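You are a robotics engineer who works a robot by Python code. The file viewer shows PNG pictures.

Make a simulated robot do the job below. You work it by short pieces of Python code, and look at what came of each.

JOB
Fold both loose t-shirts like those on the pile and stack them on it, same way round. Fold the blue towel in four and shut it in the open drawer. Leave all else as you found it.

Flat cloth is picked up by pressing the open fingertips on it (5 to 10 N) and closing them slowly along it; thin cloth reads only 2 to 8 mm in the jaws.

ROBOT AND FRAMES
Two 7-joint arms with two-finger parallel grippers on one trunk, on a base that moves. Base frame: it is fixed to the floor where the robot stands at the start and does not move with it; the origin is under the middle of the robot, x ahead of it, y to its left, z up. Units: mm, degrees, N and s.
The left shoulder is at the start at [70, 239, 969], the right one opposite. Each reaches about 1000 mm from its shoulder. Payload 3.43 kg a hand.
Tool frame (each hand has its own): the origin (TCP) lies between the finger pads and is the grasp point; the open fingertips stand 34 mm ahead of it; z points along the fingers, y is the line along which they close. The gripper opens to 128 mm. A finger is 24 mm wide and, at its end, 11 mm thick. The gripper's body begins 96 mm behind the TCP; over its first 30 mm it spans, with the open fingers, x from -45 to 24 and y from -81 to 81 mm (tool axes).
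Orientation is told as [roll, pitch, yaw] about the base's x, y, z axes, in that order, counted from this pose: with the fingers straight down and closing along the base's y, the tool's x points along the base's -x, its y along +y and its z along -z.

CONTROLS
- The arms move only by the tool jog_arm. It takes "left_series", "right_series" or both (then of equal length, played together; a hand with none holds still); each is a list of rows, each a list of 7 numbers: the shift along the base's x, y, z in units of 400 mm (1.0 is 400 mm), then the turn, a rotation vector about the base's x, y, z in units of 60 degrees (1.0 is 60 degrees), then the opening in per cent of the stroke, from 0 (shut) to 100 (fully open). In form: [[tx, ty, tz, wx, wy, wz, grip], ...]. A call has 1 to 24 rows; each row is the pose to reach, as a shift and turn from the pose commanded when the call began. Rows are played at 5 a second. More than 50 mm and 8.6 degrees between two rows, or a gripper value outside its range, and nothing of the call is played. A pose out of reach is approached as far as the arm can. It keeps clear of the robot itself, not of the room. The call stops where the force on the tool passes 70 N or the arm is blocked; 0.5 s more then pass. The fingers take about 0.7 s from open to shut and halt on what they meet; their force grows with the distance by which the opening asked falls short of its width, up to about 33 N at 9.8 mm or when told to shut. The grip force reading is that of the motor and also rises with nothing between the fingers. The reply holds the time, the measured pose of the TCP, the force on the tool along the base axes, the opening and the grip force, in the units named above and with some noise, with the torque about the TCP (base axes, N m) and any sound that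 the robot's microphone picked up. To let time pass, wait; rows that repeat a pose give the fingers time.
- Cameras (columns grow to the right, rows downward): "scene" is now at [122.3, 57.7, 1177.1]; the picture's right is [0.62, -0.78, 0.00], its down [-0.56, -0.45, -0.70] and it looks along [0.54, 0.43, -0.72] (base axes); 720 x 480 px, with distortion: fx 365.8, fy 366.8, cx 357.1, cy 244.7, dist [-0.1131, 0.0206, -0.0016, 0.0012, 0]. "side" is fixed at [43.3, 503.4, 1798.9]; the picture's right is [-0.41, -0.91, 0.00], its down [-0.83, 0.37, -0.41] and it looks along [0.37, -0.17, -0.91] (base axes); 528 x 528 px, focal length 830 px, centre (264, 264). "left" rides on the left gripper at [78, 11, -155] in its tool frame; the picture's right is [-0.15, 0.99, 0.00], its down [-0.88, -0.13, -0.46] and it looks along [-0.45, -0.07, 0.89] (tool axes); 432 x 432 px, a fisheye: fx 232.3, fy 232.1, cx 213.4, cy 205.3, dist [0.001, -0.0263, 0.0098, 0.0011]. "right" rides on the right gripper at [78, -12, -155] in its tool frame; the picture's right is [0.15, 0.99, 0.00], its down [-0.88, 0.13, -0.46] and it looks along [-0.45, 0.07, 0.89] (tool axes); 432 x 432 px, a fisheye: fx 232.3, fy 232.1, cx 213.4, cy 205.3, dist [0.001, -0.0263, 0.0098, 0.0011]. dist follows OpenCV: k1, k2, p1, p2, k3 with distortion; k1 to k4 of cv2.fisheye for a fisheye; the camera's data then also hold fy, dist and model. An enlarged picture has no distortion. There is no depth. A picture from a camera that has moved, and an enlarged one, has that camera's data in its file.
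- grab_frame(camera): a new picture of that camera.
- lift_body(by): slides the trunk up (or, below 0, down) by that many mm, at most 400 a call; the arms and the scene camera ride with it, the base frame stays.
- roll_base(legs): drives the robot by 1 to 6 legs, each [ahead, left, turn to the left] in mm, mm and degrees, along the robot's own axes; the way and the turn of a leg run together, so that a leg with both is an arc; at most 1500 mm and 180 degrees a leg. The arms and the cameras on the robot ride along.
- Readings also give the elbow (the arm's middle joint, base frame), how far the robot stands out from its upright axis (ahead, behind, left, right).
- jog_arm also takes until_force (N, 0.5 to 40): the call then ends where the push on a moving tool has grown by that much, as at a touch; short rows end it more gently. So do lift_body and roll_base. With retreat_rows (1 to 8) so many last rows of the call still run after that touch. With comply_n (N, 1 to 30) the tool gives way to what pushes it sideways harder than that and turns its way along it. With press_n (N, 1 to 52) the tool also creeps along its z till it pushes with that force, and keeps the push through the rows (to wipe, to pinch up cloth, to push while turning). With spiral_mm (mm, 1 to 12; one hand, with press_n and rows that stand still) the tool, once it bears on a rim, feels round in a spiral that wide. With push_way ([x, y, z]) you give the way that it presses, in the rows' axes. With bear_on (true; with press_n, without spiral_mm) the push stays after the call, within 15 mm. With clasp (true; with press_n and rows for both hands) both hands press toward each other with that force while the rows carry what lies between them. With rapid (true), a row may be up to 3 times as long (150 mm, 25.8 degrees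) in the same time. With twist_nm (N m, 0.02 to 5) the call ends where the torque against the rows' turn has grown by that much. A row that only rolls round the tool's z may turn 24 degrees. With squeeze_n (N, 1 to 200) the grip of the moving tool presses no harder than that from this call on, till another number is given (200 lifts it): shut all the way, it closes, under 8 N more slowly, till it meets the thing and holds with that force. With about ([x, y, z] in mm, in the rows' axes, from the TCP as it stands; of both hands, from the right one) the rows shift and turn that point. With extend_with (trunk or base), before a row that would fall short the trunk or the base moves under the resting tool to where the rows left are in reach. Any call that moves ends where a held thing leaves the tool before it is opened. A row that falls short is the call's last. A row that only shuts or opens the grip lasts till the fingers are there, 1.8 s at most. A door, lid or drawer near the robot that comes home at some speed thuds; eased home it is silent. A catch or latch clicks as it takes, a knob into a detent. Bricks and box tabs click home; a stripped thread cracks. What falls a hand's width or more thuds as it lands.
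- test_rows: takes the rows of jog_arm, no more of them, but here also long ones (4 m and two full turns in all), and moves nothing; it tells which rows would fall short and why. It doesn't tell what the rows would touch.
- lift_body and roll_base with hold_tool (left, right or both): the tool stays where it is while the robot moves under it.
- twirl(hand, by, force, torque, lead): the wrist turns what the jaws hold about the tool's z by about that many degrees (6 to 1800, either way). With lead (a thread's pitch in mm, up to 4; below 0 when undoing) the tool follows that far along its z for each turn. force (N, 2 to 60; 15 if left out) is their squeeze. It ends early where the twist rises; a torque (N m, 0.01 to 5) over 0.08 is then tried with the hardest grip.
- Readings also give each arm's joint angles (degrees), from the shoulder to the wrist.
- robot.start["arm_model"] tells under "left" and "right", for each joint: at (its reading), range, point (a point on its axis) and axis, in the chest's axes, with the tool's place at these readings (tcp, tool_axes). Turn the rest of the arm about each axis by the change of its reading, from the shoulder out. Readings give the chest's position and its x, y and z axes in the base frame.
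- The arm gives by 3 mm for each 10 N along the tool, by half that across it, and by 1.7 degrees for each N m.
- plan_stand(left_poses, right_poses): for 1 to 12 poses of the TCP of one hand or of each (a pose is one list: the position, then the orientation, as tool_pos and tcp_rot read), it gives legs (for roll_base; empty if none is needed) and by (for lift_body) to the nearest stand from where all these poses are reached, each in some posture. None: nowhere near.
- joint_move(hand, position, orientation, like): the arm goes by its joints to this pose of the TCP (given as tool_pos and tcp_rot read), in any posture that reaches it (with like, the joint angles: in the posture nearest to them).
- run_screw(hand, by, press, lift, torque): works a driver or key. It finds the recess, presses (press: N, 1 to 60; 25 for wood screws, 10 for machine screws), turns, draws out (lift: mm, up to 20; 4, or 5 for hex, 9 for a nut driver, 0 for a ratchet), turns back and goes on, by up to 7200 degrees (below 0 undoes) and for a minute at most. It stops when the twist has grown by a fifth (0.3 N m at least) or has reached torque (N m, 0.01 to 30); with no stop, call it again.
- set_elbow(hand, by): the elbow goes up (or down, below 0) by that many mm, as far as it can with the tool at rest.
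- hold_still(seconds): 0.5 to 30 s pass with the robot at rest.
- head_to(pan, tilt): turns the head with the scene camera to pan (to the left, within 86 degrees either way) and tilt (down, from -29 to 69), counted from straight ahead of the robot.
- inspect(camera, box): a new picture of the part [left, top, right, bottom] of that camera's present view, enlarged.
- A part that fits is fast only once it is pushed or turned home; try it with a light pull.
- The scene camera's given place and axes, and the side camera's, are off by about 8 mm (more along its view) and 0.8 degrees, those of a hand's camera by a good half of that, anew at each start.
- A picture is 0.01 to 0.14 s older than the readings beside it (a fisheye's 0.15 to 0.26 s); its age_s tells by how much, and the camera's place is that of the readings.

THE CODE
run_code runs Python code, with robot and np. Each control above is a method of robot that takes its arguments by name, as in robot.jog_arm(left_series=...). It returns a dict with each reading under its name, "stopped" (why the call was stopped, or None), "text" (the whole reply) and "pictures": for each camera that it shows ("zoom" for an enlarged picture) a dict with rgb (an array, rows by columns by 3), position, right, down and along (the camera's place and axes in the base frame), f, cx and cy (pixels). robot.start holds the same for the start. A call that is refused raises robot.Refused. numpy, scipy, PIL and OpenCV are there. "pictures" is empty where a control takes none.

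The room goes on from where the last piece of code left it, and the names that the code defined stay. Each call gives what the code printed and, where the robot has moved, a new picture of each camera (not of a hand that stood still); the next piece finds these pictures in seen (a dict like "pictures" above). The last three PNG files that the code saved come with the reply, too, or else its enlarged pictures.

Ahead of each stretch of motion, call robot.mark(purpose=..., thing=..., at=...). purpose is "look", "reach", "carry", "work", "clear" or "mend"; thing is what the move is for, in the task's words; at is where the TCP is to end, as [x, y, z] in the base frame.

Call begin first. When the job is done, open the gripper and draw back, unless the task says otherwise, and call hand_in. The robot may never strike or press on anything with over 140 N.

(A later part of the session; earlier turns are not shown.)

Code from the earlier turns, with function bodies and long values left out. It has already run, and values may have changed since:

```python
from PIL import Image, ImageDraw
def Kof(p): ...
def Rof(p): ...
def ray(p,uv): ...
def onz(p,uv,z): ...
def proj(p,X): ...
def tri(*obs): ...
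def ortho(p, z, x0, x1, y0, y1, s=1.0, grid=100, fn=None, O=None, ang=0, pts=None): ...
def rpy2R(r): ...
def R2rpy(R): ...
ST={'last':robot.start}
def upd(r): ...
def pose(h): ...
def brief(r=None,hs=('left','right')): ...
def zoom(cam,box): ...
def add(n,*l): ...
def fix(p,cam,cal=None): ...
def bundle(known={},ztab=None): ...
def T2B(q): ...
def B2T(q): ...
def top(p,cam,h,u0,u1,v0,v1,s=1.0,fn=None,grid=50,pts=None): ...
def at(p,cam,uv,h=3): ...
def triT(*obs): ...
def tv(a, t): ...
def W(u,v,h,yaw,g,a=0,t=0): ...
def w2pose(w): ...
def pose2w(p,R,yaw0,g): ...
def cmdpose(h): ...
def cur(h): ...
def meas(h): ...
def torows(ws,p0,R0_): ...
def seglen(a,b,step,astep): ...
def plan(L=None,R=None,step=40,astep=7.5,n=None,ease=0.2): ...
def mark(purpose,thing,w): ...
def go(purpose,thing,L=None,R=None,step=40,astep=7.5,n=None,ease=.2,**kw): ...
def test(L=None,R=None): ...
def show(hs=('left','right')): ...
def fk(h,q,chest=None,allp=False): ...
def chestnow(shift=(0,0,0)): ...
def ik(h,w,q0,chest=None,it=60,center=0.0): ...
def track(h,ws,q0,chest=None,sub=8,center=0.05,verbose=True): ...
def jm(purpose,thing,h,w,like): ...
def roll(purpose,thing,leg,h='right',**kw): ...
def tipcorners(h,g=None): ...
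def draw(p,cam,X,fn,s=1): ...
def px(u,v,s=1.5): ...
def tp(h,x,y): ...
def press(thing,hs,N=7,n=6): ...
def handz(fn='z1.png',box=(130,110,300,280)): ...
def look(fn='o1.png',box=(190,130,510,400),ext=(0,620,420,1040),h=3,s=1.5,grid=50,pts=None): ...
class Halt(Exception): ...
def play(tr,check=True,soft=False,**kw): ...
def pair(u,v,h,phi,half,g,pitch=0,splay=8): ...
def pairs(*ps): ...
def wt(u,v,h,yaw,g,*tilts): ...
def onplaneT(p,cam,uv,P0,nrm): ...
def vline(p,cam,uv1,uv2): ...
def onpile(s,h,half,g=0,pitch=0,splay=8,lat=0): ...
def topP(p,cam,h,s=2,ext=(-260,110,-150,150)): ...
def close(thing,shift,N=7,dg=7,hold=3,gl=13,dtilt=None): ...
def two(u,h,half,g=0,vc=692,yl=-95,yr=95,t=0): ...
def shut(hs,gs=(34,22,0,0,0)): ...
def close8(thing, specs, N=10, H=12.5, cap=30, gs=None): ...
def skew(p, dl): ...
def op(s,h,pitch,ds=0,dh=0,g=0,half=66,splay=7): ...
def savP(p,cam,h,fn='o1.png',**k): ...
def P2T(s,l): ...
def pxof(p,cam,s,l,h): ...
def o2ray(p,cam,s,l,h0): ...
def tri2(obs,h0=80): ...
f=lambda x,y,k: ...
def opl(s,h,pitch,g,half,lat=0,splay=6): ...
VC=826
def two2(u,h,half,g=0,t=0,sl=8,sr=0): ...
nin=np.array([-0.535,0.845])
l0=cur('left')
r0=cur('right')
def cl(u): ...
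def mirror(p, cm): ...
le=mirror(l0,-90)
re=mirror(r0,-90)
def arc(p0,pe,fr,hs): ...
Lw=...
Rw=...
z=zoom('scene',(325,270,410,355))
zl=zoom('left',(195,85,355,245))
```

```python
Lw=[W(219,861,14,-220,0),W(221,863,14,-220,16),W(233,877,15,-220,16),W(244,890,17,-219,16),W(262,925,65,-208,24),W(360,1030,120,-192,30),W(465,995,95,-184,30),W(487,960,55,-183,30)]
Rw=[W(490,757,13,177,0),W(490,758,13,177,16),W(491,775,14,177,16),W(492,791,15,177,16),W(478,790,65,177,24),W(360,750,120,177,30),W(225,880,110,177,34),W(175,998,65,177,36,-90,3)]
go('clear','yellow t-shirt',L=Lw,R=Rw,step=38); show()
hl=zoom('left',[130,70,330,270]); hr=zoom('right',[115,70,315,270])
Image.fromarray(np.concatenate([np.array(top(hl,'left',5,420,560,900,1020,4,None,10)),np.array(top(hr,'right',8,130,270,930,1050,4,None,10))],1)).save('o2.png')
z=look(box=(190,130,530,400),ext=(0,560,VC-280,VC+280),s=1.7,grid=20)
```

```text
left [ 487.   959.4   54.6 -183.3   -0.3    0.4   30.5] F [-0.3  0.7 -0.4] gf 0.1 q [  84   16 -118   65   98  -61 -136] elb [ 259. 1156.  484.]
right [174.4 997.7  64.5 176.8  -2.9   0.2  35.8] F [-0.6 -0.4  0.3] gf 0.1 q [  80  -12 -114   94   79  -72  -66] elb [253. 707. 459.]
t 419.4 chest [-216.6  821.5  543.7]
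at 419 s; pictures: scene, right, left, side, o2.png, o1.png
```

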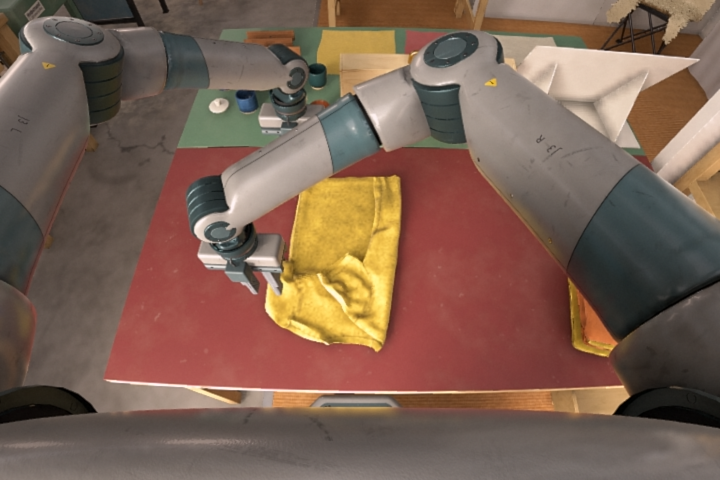

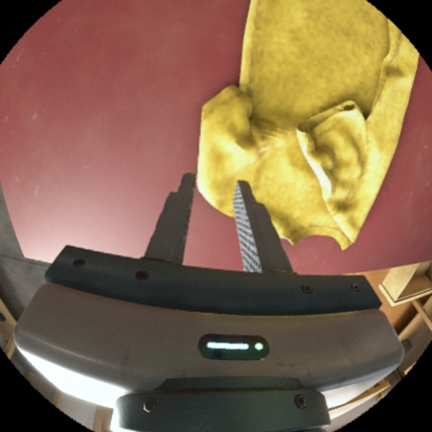

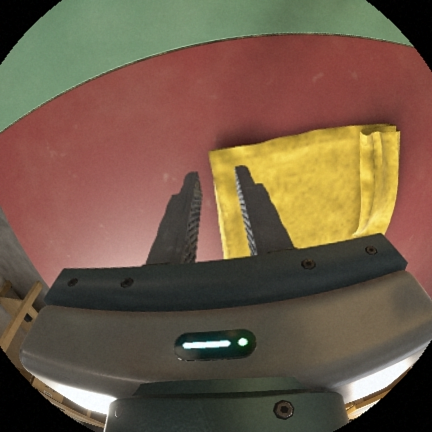

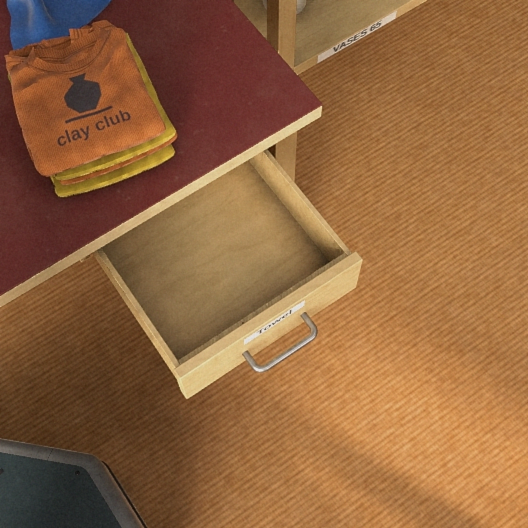

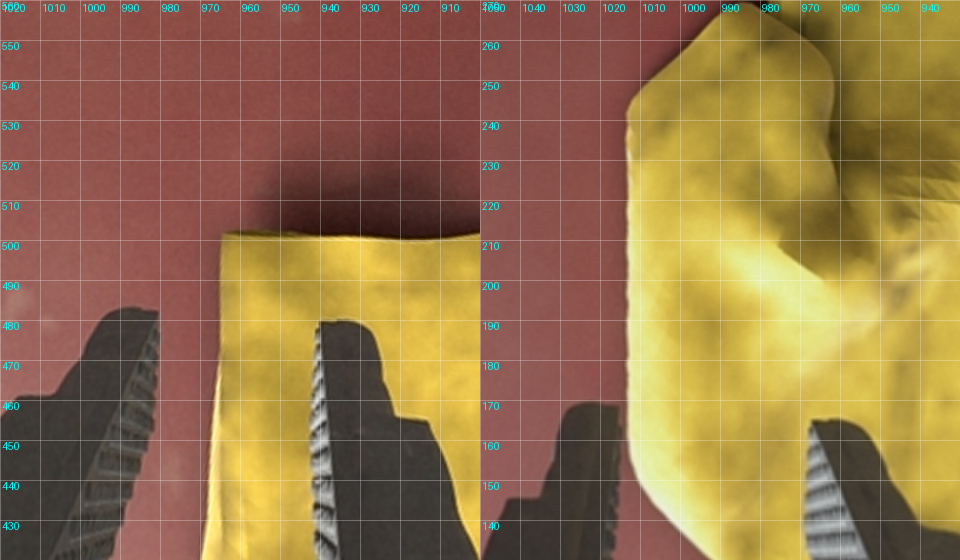

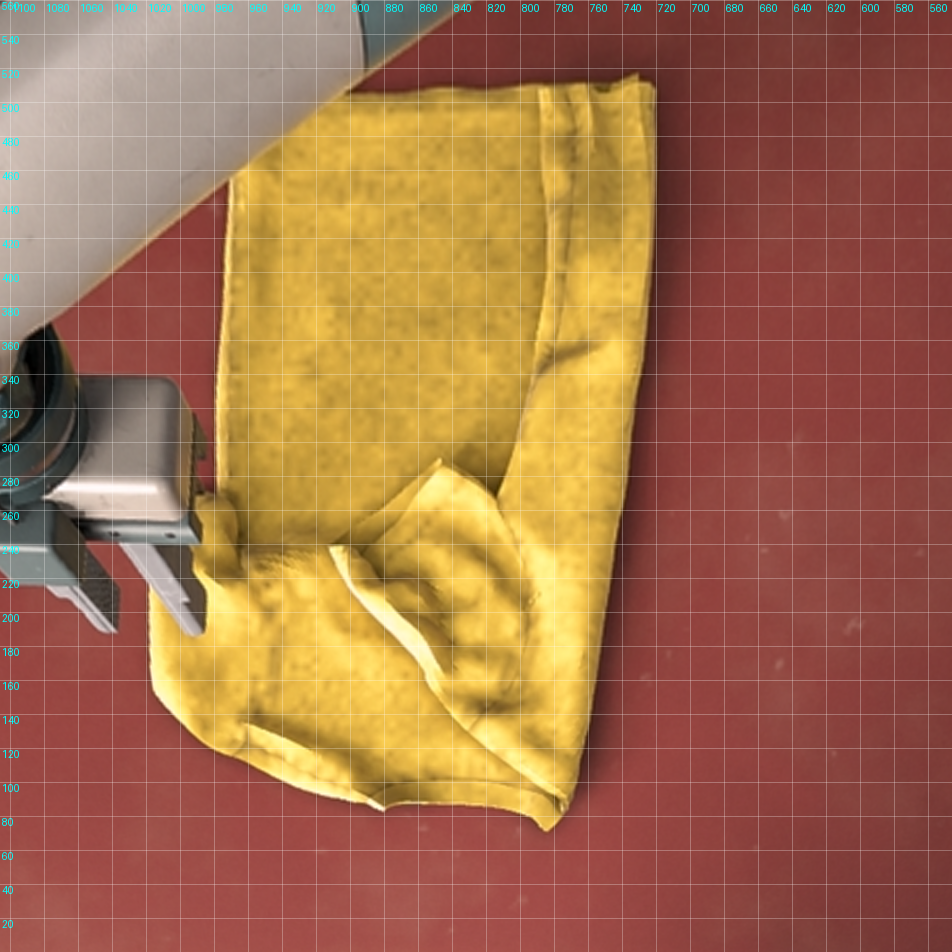

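```python
Zs=zoom('scene',(310,250,410,355)); Zr=zoom('right',(275,95,395,260))
a_=np.array(top(Zs,'scene',10,60,310,720,940,3.6,None,20)); b_=np.array(top(Zr,'right',10,60,310,720,940,3.6,None,20))
Image.fromarray(np.concatenate([a_,b_],1)).save('o1.png'); Image.fromarray(Zr['rgb']).resize((900,900),Image.BICUBIC).save('z1.png')
print(B2T(np.array(fix(Zr,'right')['position'])),B2T(np.array(fix(Zs,'scene')['position'])))
```

```text
[ 254.3 1017.2  253. ] [-96.  821.6 725.7]
at 419 s; pictures: o1.png, z1.png
```

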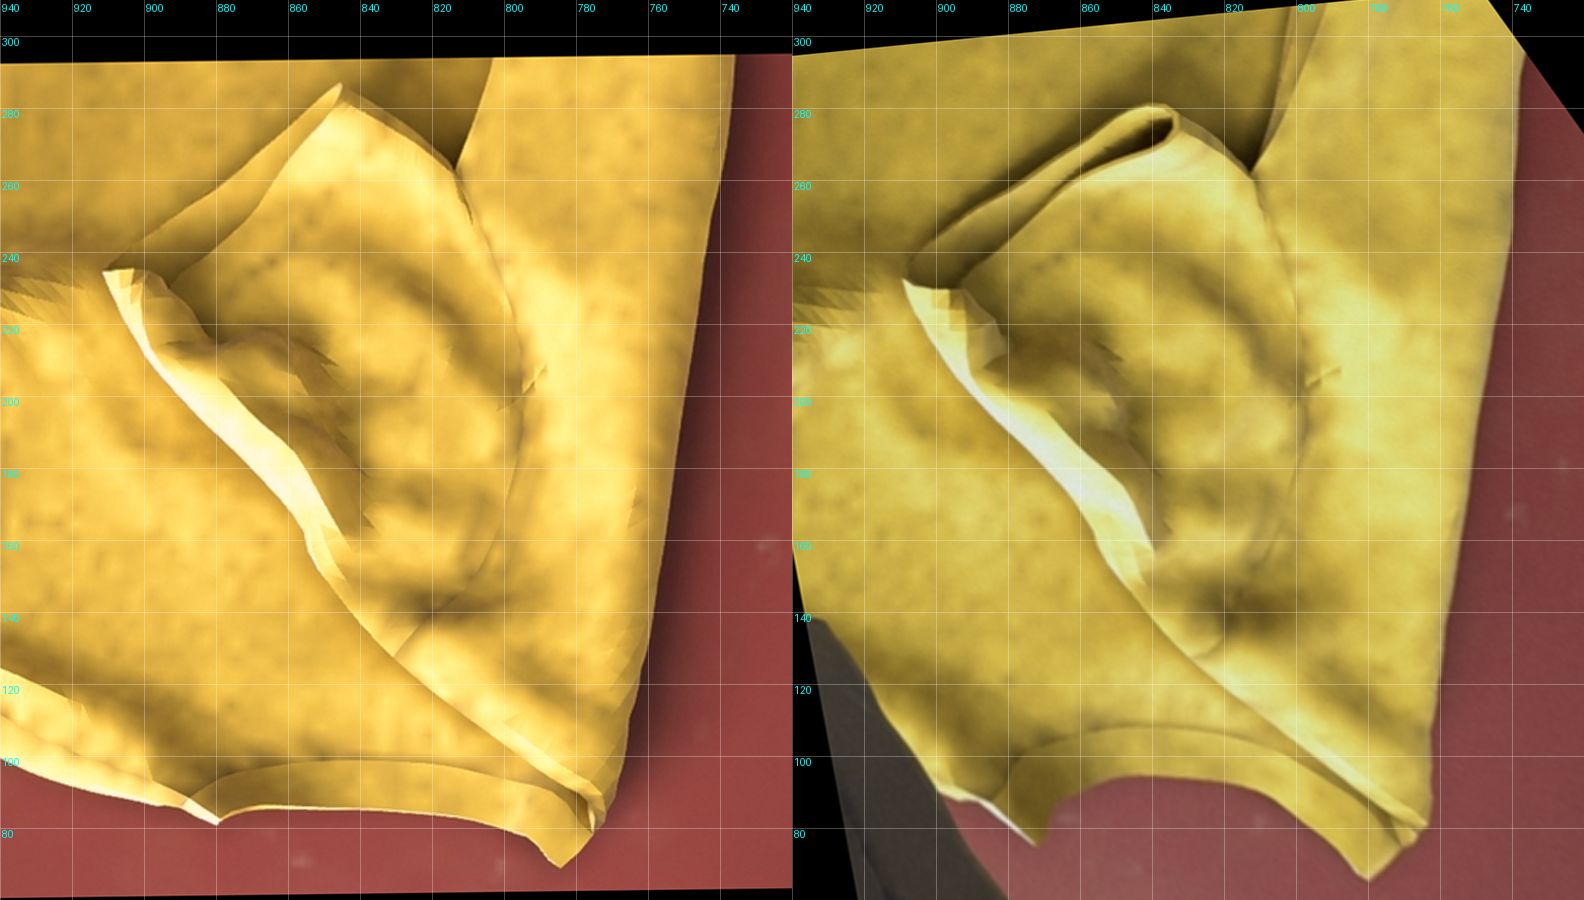

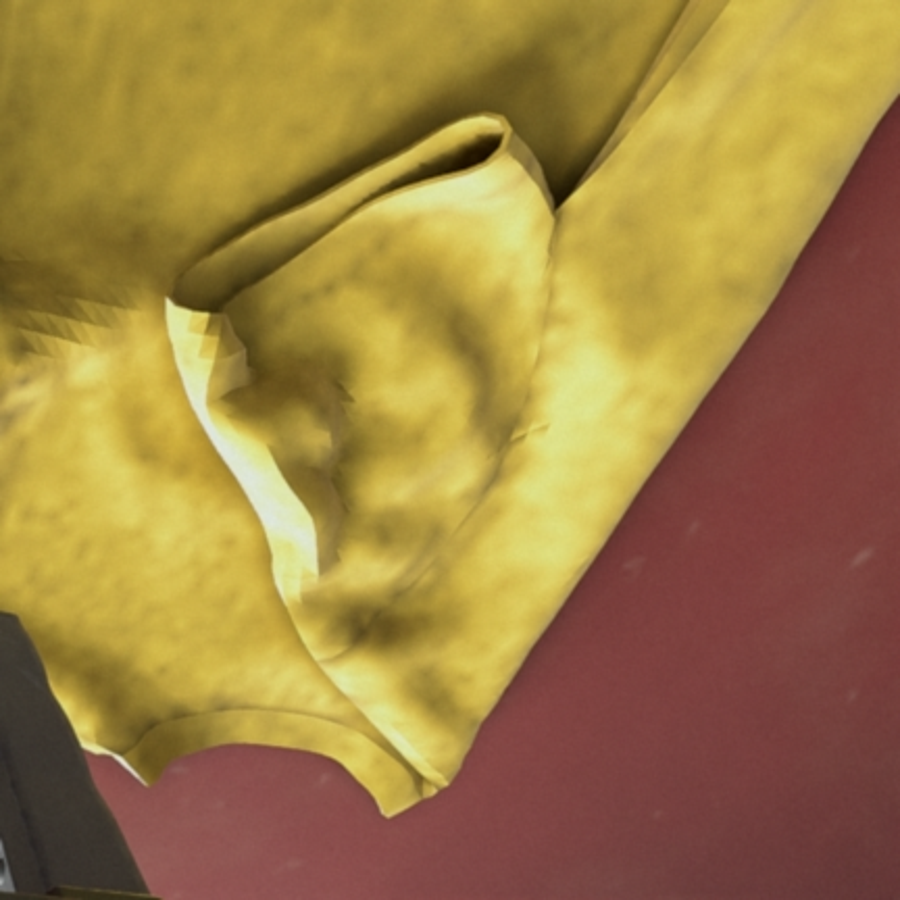

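```python
d_=np.array([0.42,-0.91])
go('mend','yellow t-shirt',R=[W(150,900,62,192,34),W(132,826,36,205,34),W(132,822,8,205,34)],step=32)
show()
close('yellow t-shirt',{'right':d_*10},N=2.5,hold=1); show()
z=zoom('right',(140,100,300,260)); Image.fromarray(z['rgb']).resize((864,864),Image.BICUBIC).save('z1.png')
```

```text
left [ 487.   959.2   54.7 -183.3   -0.3    0.4   30.5] F [-0.5  0.4 -0.8] gf 0.1 q [  84   16 -118   65   98  -61 -136] elb [ 259. 1156.  484.]
right [131.5 820.8   8.3 204.9  -0.1  -0.   35.8] F [-0.4  0.1  0.6] gf 0.0 q [  80    6 -128  119   59  -63  -80] elb [268. 564. 444.]
t 421.6 chest [-216.6  820.6  544.5]
left [ 487.   959.2   54.7 -183.3   -0.3    0.4   30.5] F [-0.2  0.6 -0.3] gf 0.1 q [  84   16 -118   65   98  -61 -136] elb [ 259. 1156.  484.]
right [135.5 812.7   6.7 204.9  -0.1   0.2   2.5] F [-0.9  0.5  1.3] gf 33.0 q [  80    8 -128  119   59  -62  -81] elb [268. 556. 446.]
t 422.9 chest [-216.6  820.6  544.5]
at 423 s; pictures: scene, right, side, z1.png
```

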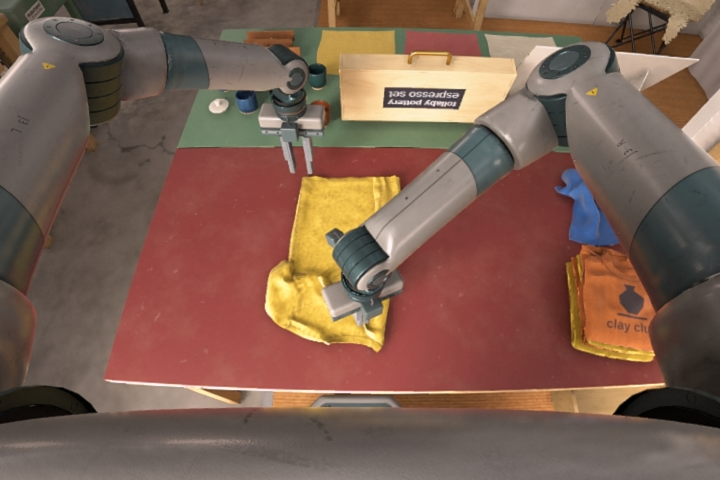

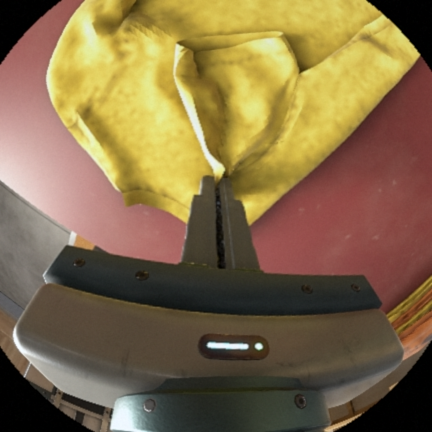

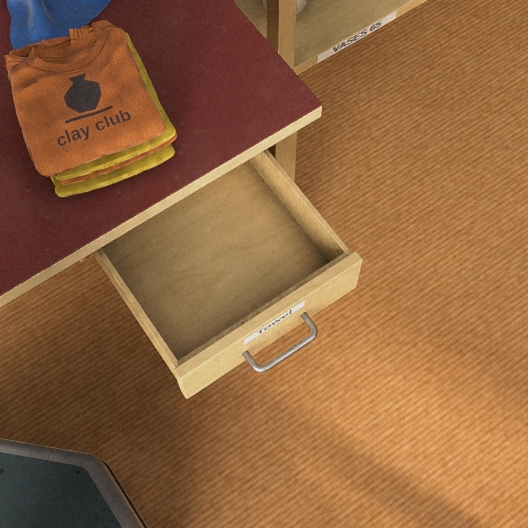

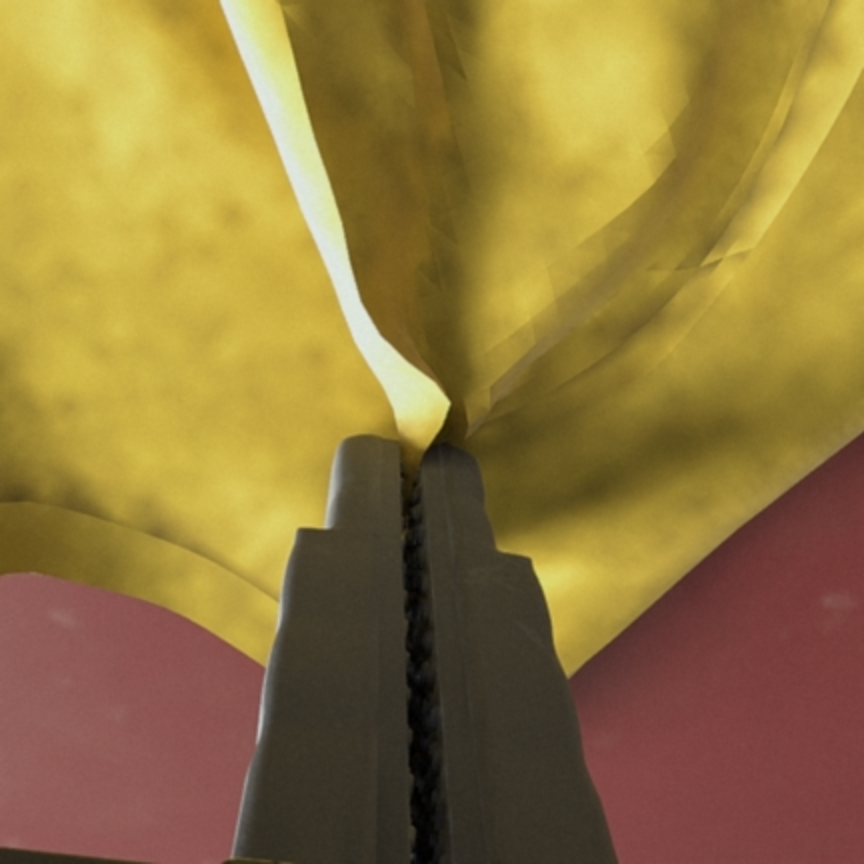

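```python
go('mend','yellow t-shirt',R=[W(130,802,26,206,0),W(116,765,32,209,0),W(112,752,24,210,0),W(118,770,16,210,0)],step=16)
show()
zr=zoom('right',(90,10,360,280)); zs=zoom('scene',(310,230,420,360))
a_=np.array(top(zs,'scene',8,50,330,700,940,3,None,20)); b_=np.array(top(zr,'right',8,50,330,700,940,3,None,20))
Image.fromarray(np.concatenate([a_,b_],1)).save('o1.png')
```

```text
left [ 487.2  959.4   54.6 -183.3   -0.3    0.4   30.5] F [-0.3  1.  -0.2] gf 0.1 q [  84   16 -118   65   98  -61 -136] elb [ 259. 1156.  484.]
right [117.9 769.1  15.7 210.1  -0.3   0.1   2.5] F [-0.3 -0.7  0.6] gf 33.7 q [  79   14 -129  126   54  -66  -85] elb [262. 510. 440.]
t 424.9 chest [-216.5  820.8  544.1]
at 425 s; pictures: scene, right, side, o1.png
```

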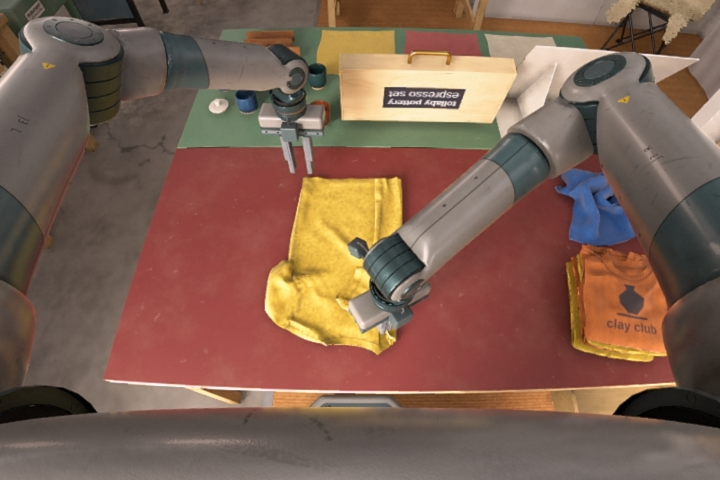

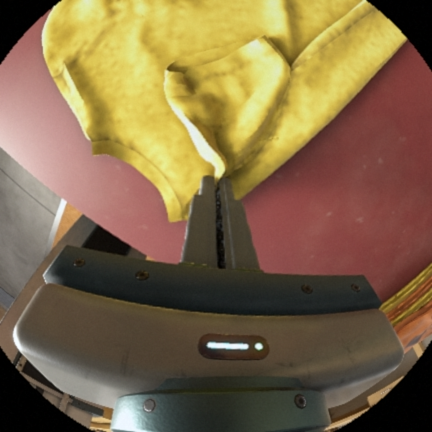

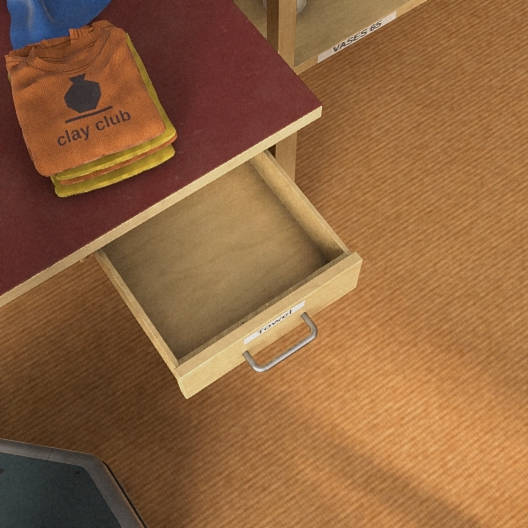

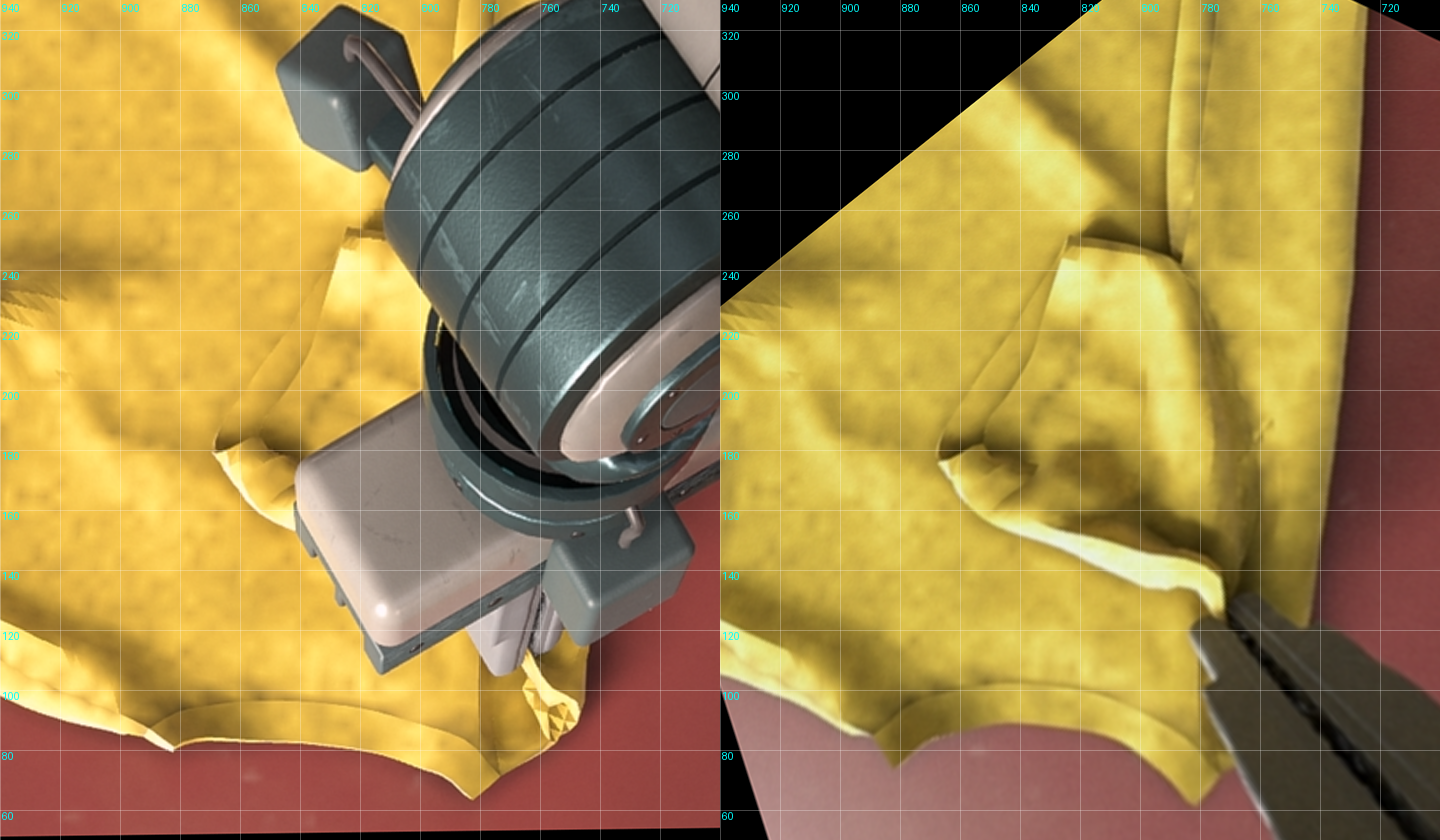

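```python
go('clear','yellow t-shirt',R=[W(116,773,16,209,16),W(112,781,22,208,22),W(118,810,62,200,30),W(160,960,70,182,36),W(171,1000,45,177,36,-90,3)],step=30)
go('reach','yellow t-shirt',L=[W(486,955,25,-183,30),W(486,954,8,-183,30,-90,1)],R=[W(171,1001,25,177,36,-90,4),W(171,1001,10,177,36,-90,5)],step=20)
press('yellow t-shirt',('left','right'),N=7,n=4); show()
handz('z1.png',(140,100,300,260))
z=look(box=(190,130,530,400),ext=(0,560,VC-280,VC+280),s=1.7,grid=20)
```

```text
left [ 486.   953.4    2.4 -183.4   -1.4   -0.    30.2] F [-0.6  2.2  7.2] gf 0.0 q [  78   14 -117   59   97  -58 -139] elb [ 255. 1142.  442.]
right [ 170.5 1000.5    2.8  177.1   -4.9   -0.1   35.5] F [ 0.  -0.5  5.6] gf 0.1 q [  72  -14 -115   86   74  -74  -70] elb [232. 716. 397.]
t 430.2 chest [-218.   821.6  544.4]
at 430 s; pictures: scene, right, left, side, z1.png, o1.png
```

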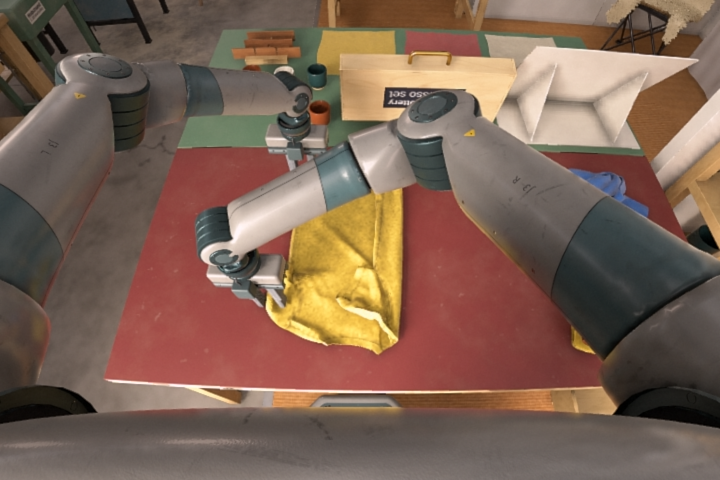

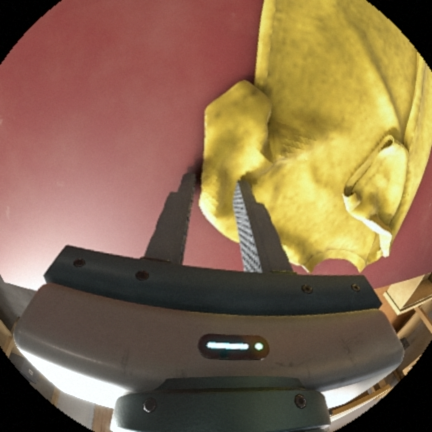

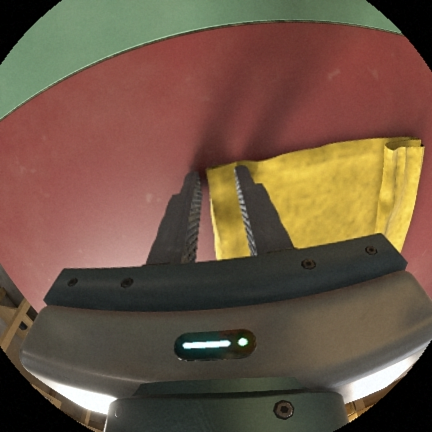

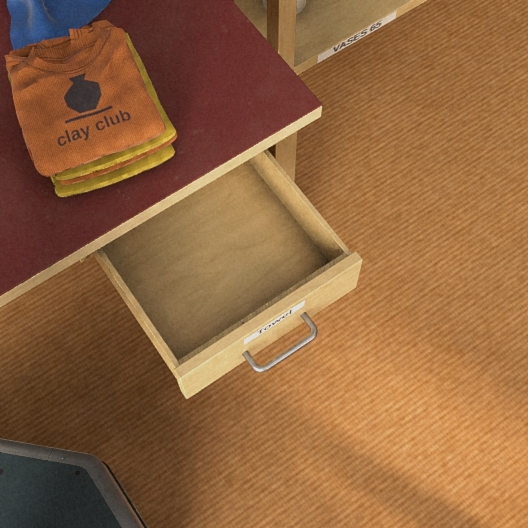

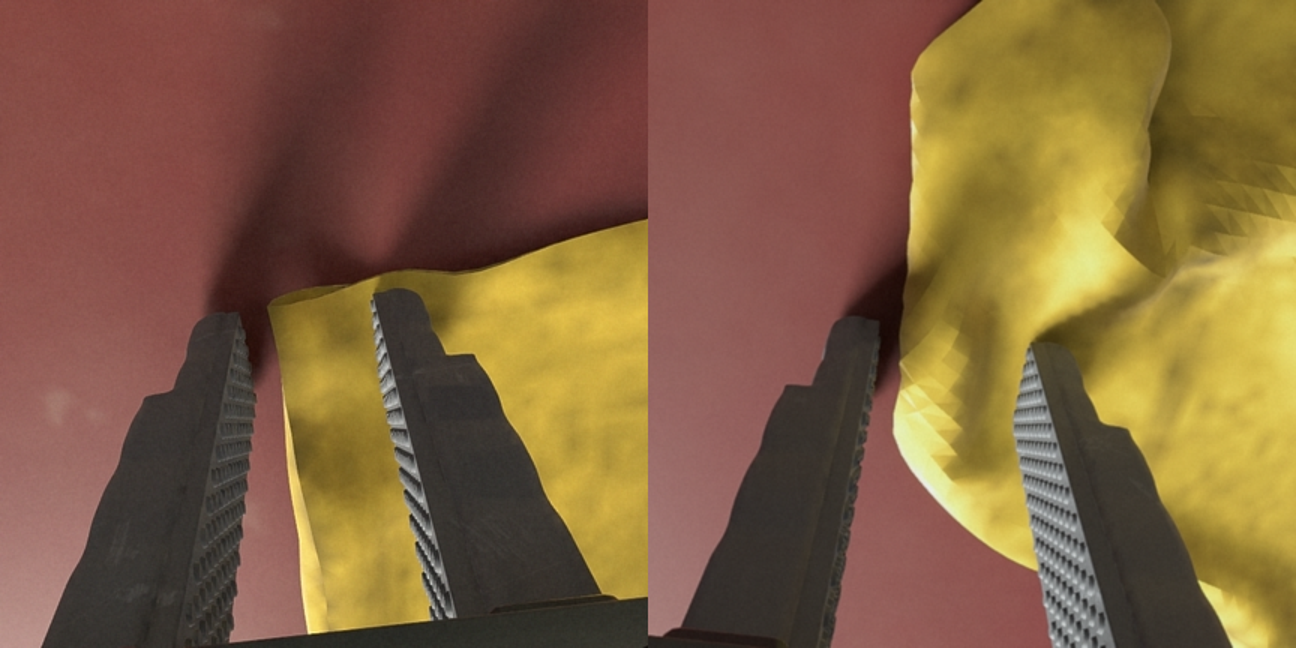

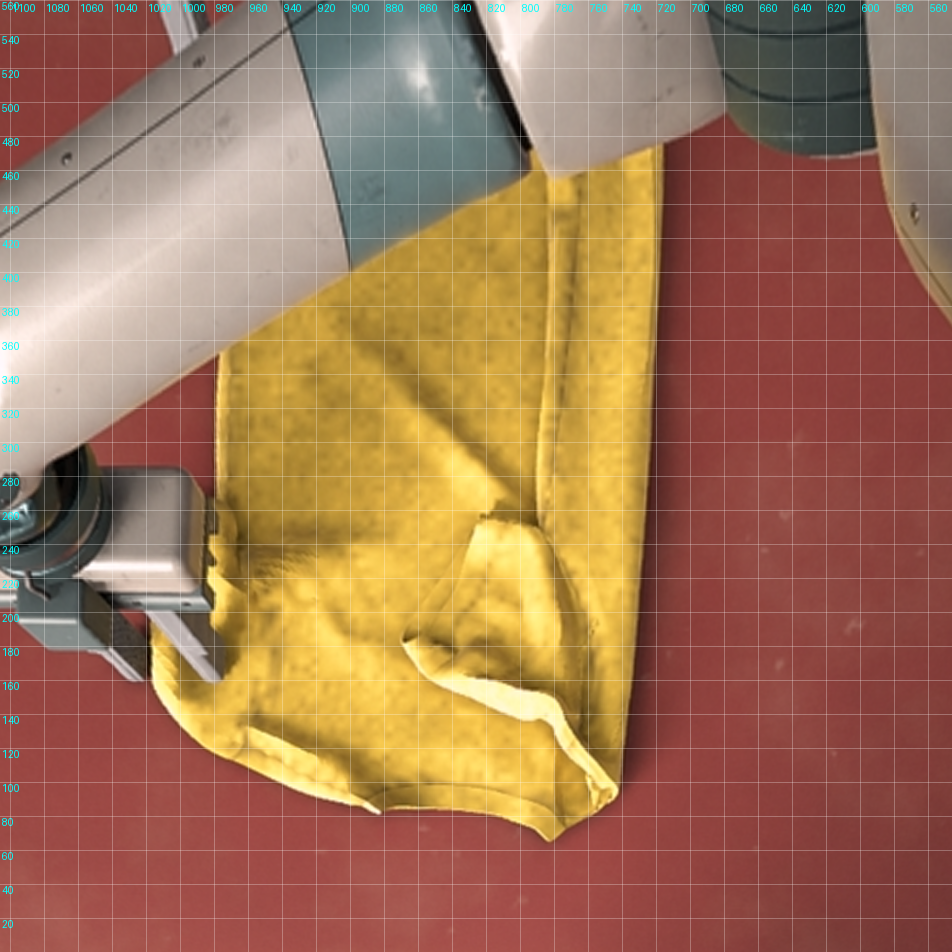

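```python
close('yellow t-shirt',{'left':(0,-12),'right':(0,-14)},N=7,hold=1,dtilt={'left':tv(-90,0),'right':tv(-90,3)}); show()
Rw=[W(169,982,26,177,0,-90,5),W(167,948,50,177,0),W(164,906,52,177,0,90,4),W(161,870,40,177,0,90,8),W(160,853,22,177,0,90,10)]
Lw=[W(486,937,20,-183,0),W(485,919,33,-183,0),W(484,896,33,-183,0,90,3),W(483,875,23,-183,0,90,7),W(482,865,13,-183,0,90,10)]
if meas('left')[6]>1 and meas('right')[6]>1:
    go('work','yellow t-shirt',L=Lw,R=Rw,step=22); show()
z=look(box=(190,130,530,400),ext=(0,560,VC-280,VC+280),s=1.7,grid=20); handz('z1.png',(80,40,350,310))
```

```text
left [ 486.9  942.6    2.6 -183.    -1.4   -0.1    3.5] F [-1.1  3.2  8.6] gf 3.2 q [  78   13 -116   58   97  -58 -138] elb [ 256. 1133.  440.]
right [170.5 986.8   2.5 177.2  -7.9   0.1   4.8] F [-0.8  1.8  3.9] gf 8.8 q [  72  -14 -116   86   75  -76  -70] elb [232. 718. 399.]
t 431.8 chest [-218.2  821.7  544.1]
left [ 481.3  864.3   12.4 -183.    10.5    0.2    2.5] F [-0.7  0.8  1.1] gf 32.8 q [  78   -2 -120   47   94  -68 -131] elb [ 259. 1019.  437.]
right [160.8 852.8  21.8 176.8   9.9  -0.1   4.5] F [-0.7 -0.7  0.9] gf 7.9 q [  73   15 -116  118   55  -64  -63] elb [249. 503. 402.]
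t 435.3 chest [-216.8  819.7  543.9]
at 435 s; pictures: scene, right, left, side, o1.png, z1.png
```

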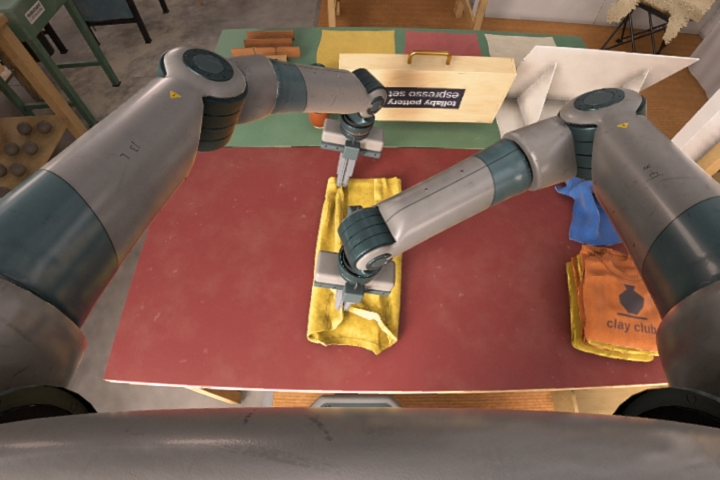

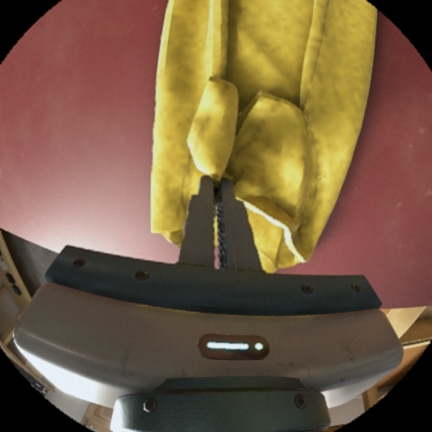

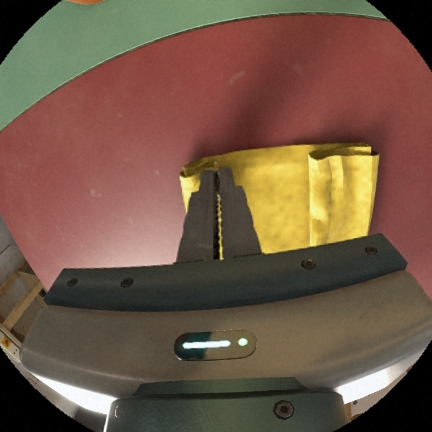

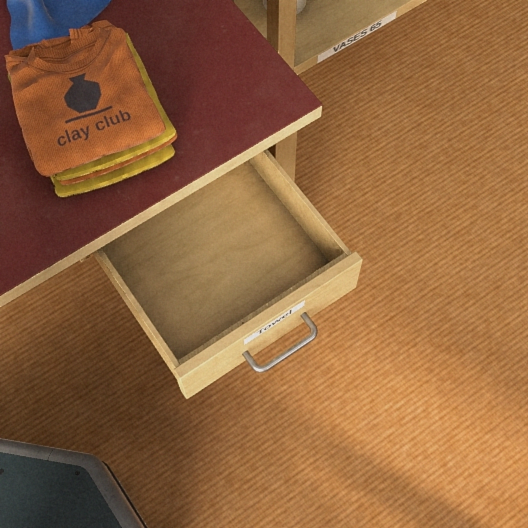

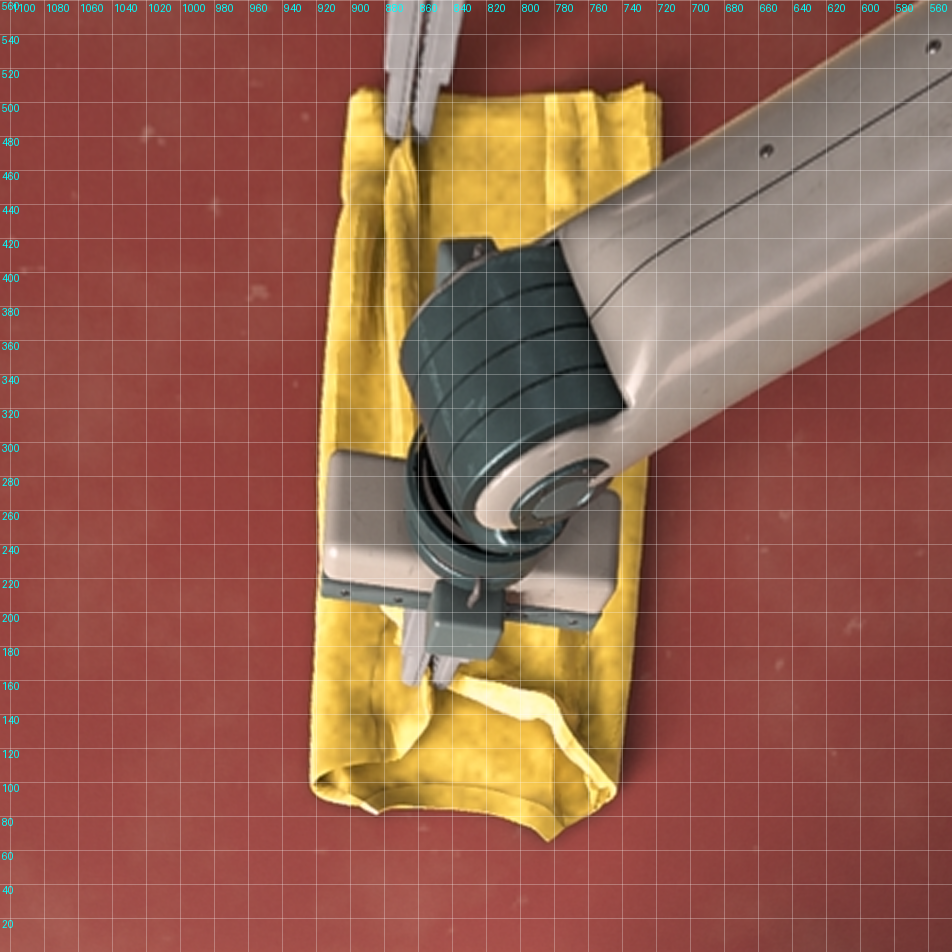

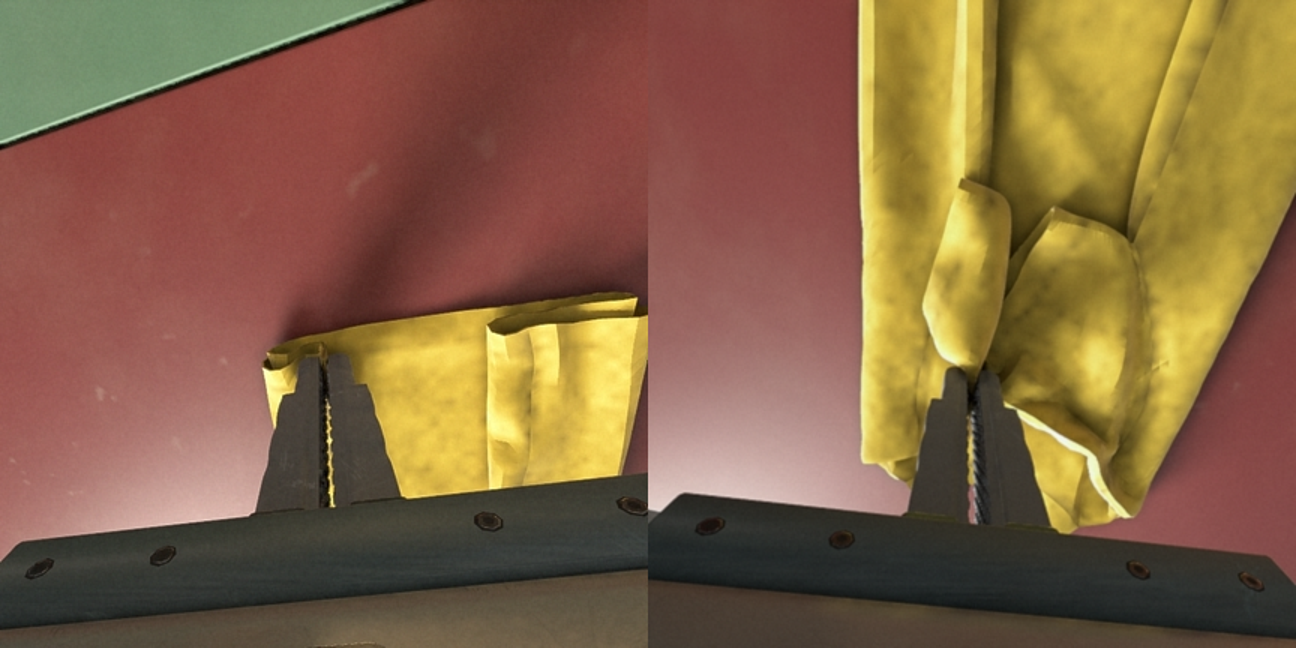

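```python
Lw=[W(481,853,13,-183,0,90,10),W(481,852,13,-183,16,90,9),W(480,836,14,-183,16,90,5),W(480,820,16,-183,16,90,2),W(478,835,60,-165,24),W(475,895,95,-120,34),W(474,895,85,-93,34,-90,5)]
Rw=[W(161,838,22,177,0,90,10),W(161,837,22,177,18,90,10),W(161,822,24,177,18,90,6),W(162,806,28,177,18,90,3),W(205,765,75,165,24),W(380,722,115,120,34),W(474,722,85,87,34,90,5)]
go('clear','yellow t-shirt',L=Lw,R=Rw,step=36); show()
z=look(box=(240,140,470,380),ext=(40,540,660,980),s=2,grid=20,h=7)
hl=zoom('left',[130,70,330,270]); hr=zoom('right',[115,70,315,270])
Image.fromarray(np.concatenate([np.array(top(hl,'left',7,420,540,820,940,4,None,10)),np.array(top(hr,'right',7,420,540,690,810,4,None,10))],1)).save('o2.png')
```

```text
left [473.1 894.   84.1 -93.3  -5.3   0.3  35. ] F [ 0.  -0.3  0.1] gf 0.1 q [  87   14 -117   70  101  -58  -41] elb [ 264. 1143.  503.]
right [474.7 721.4  84.1  86.8   4.9   0.4  32.5] F [-0.8 -0.1  0.6] gf 0.0 q [  80   21 -103   72   89  -68  -34] elb [255. 461. 463.]
t 439.6 chest [-215.9  820.1  544.2]
at 440 s; pictures: scene, right, left, side, o1.png, o2.png
```

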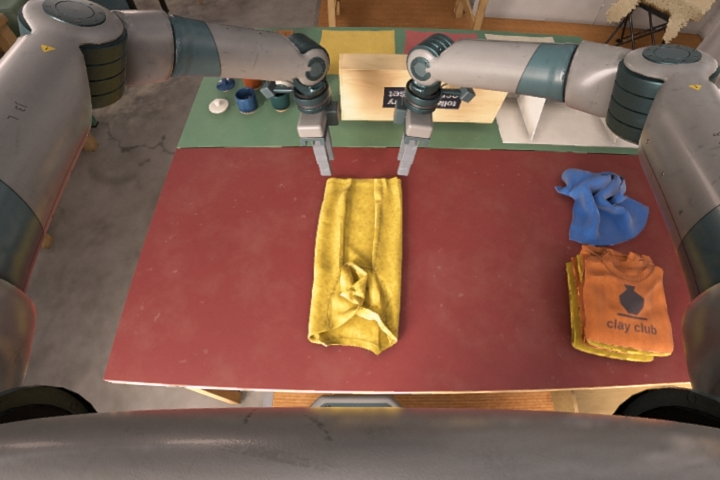

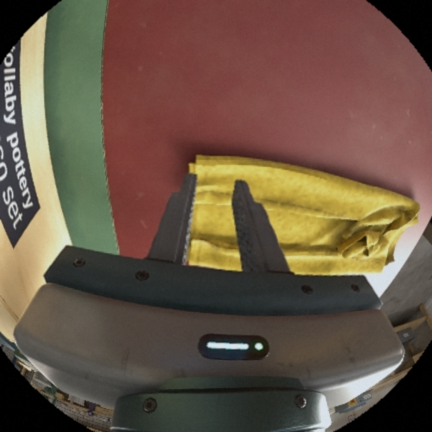

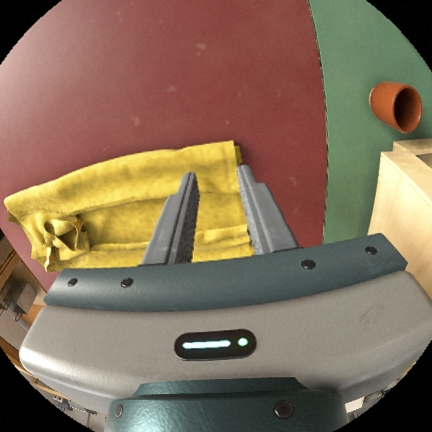

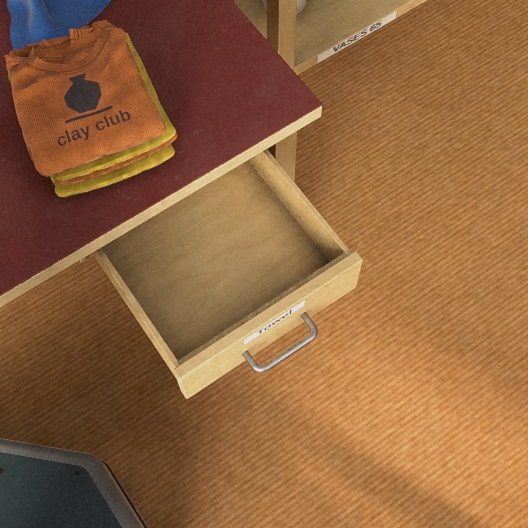

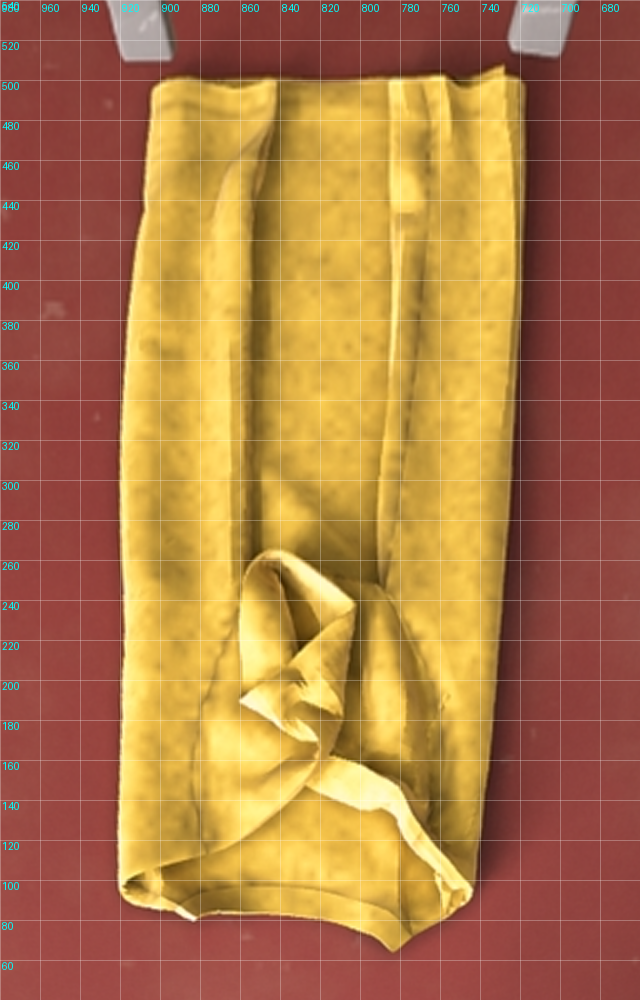

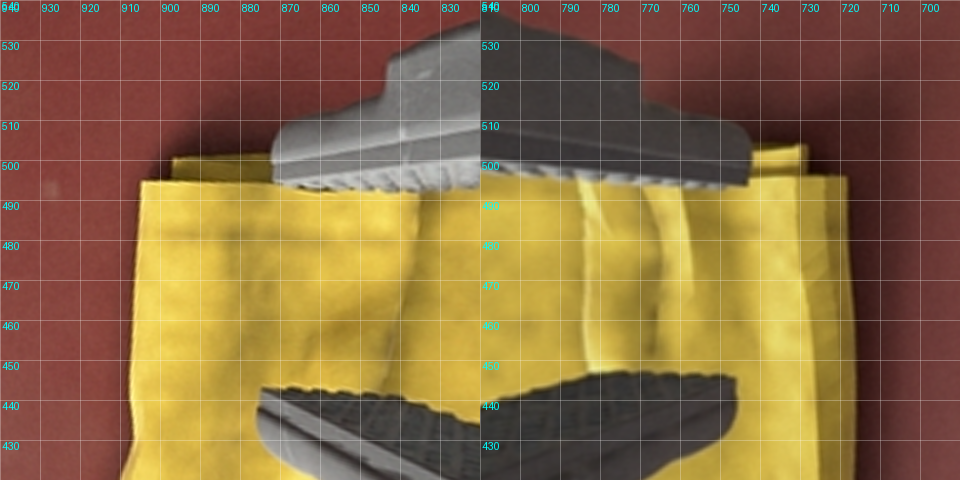

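```python
Zs=zoom('scene',(320,255,390,330)); Image.fromarray(Zs['rgb']).resize((1296,868),Image.BICUBIC).save('s1.png')
Zl=zoom('left',(30,200,110,280)); Zr=zoom('right',(325,205,405,285))
Image.fromarray(np.concatenate([Zl['rgb'],Zr['rgb']],1)).resize((1600,800),Image.BICUBIC).save('z1.png')
ims=[np.array(top(p_,c_,20,130,290,770,890,4,None,20)) for p_,c_ in((Zl,'left'),(Zs,'scene'),(Zr,'right'))]
Image.fromarray(np.concatenate(ims,1)).save('o1.png')
```

```text
at 440 s; pictures: s1.png, z1.png, o1.png
```

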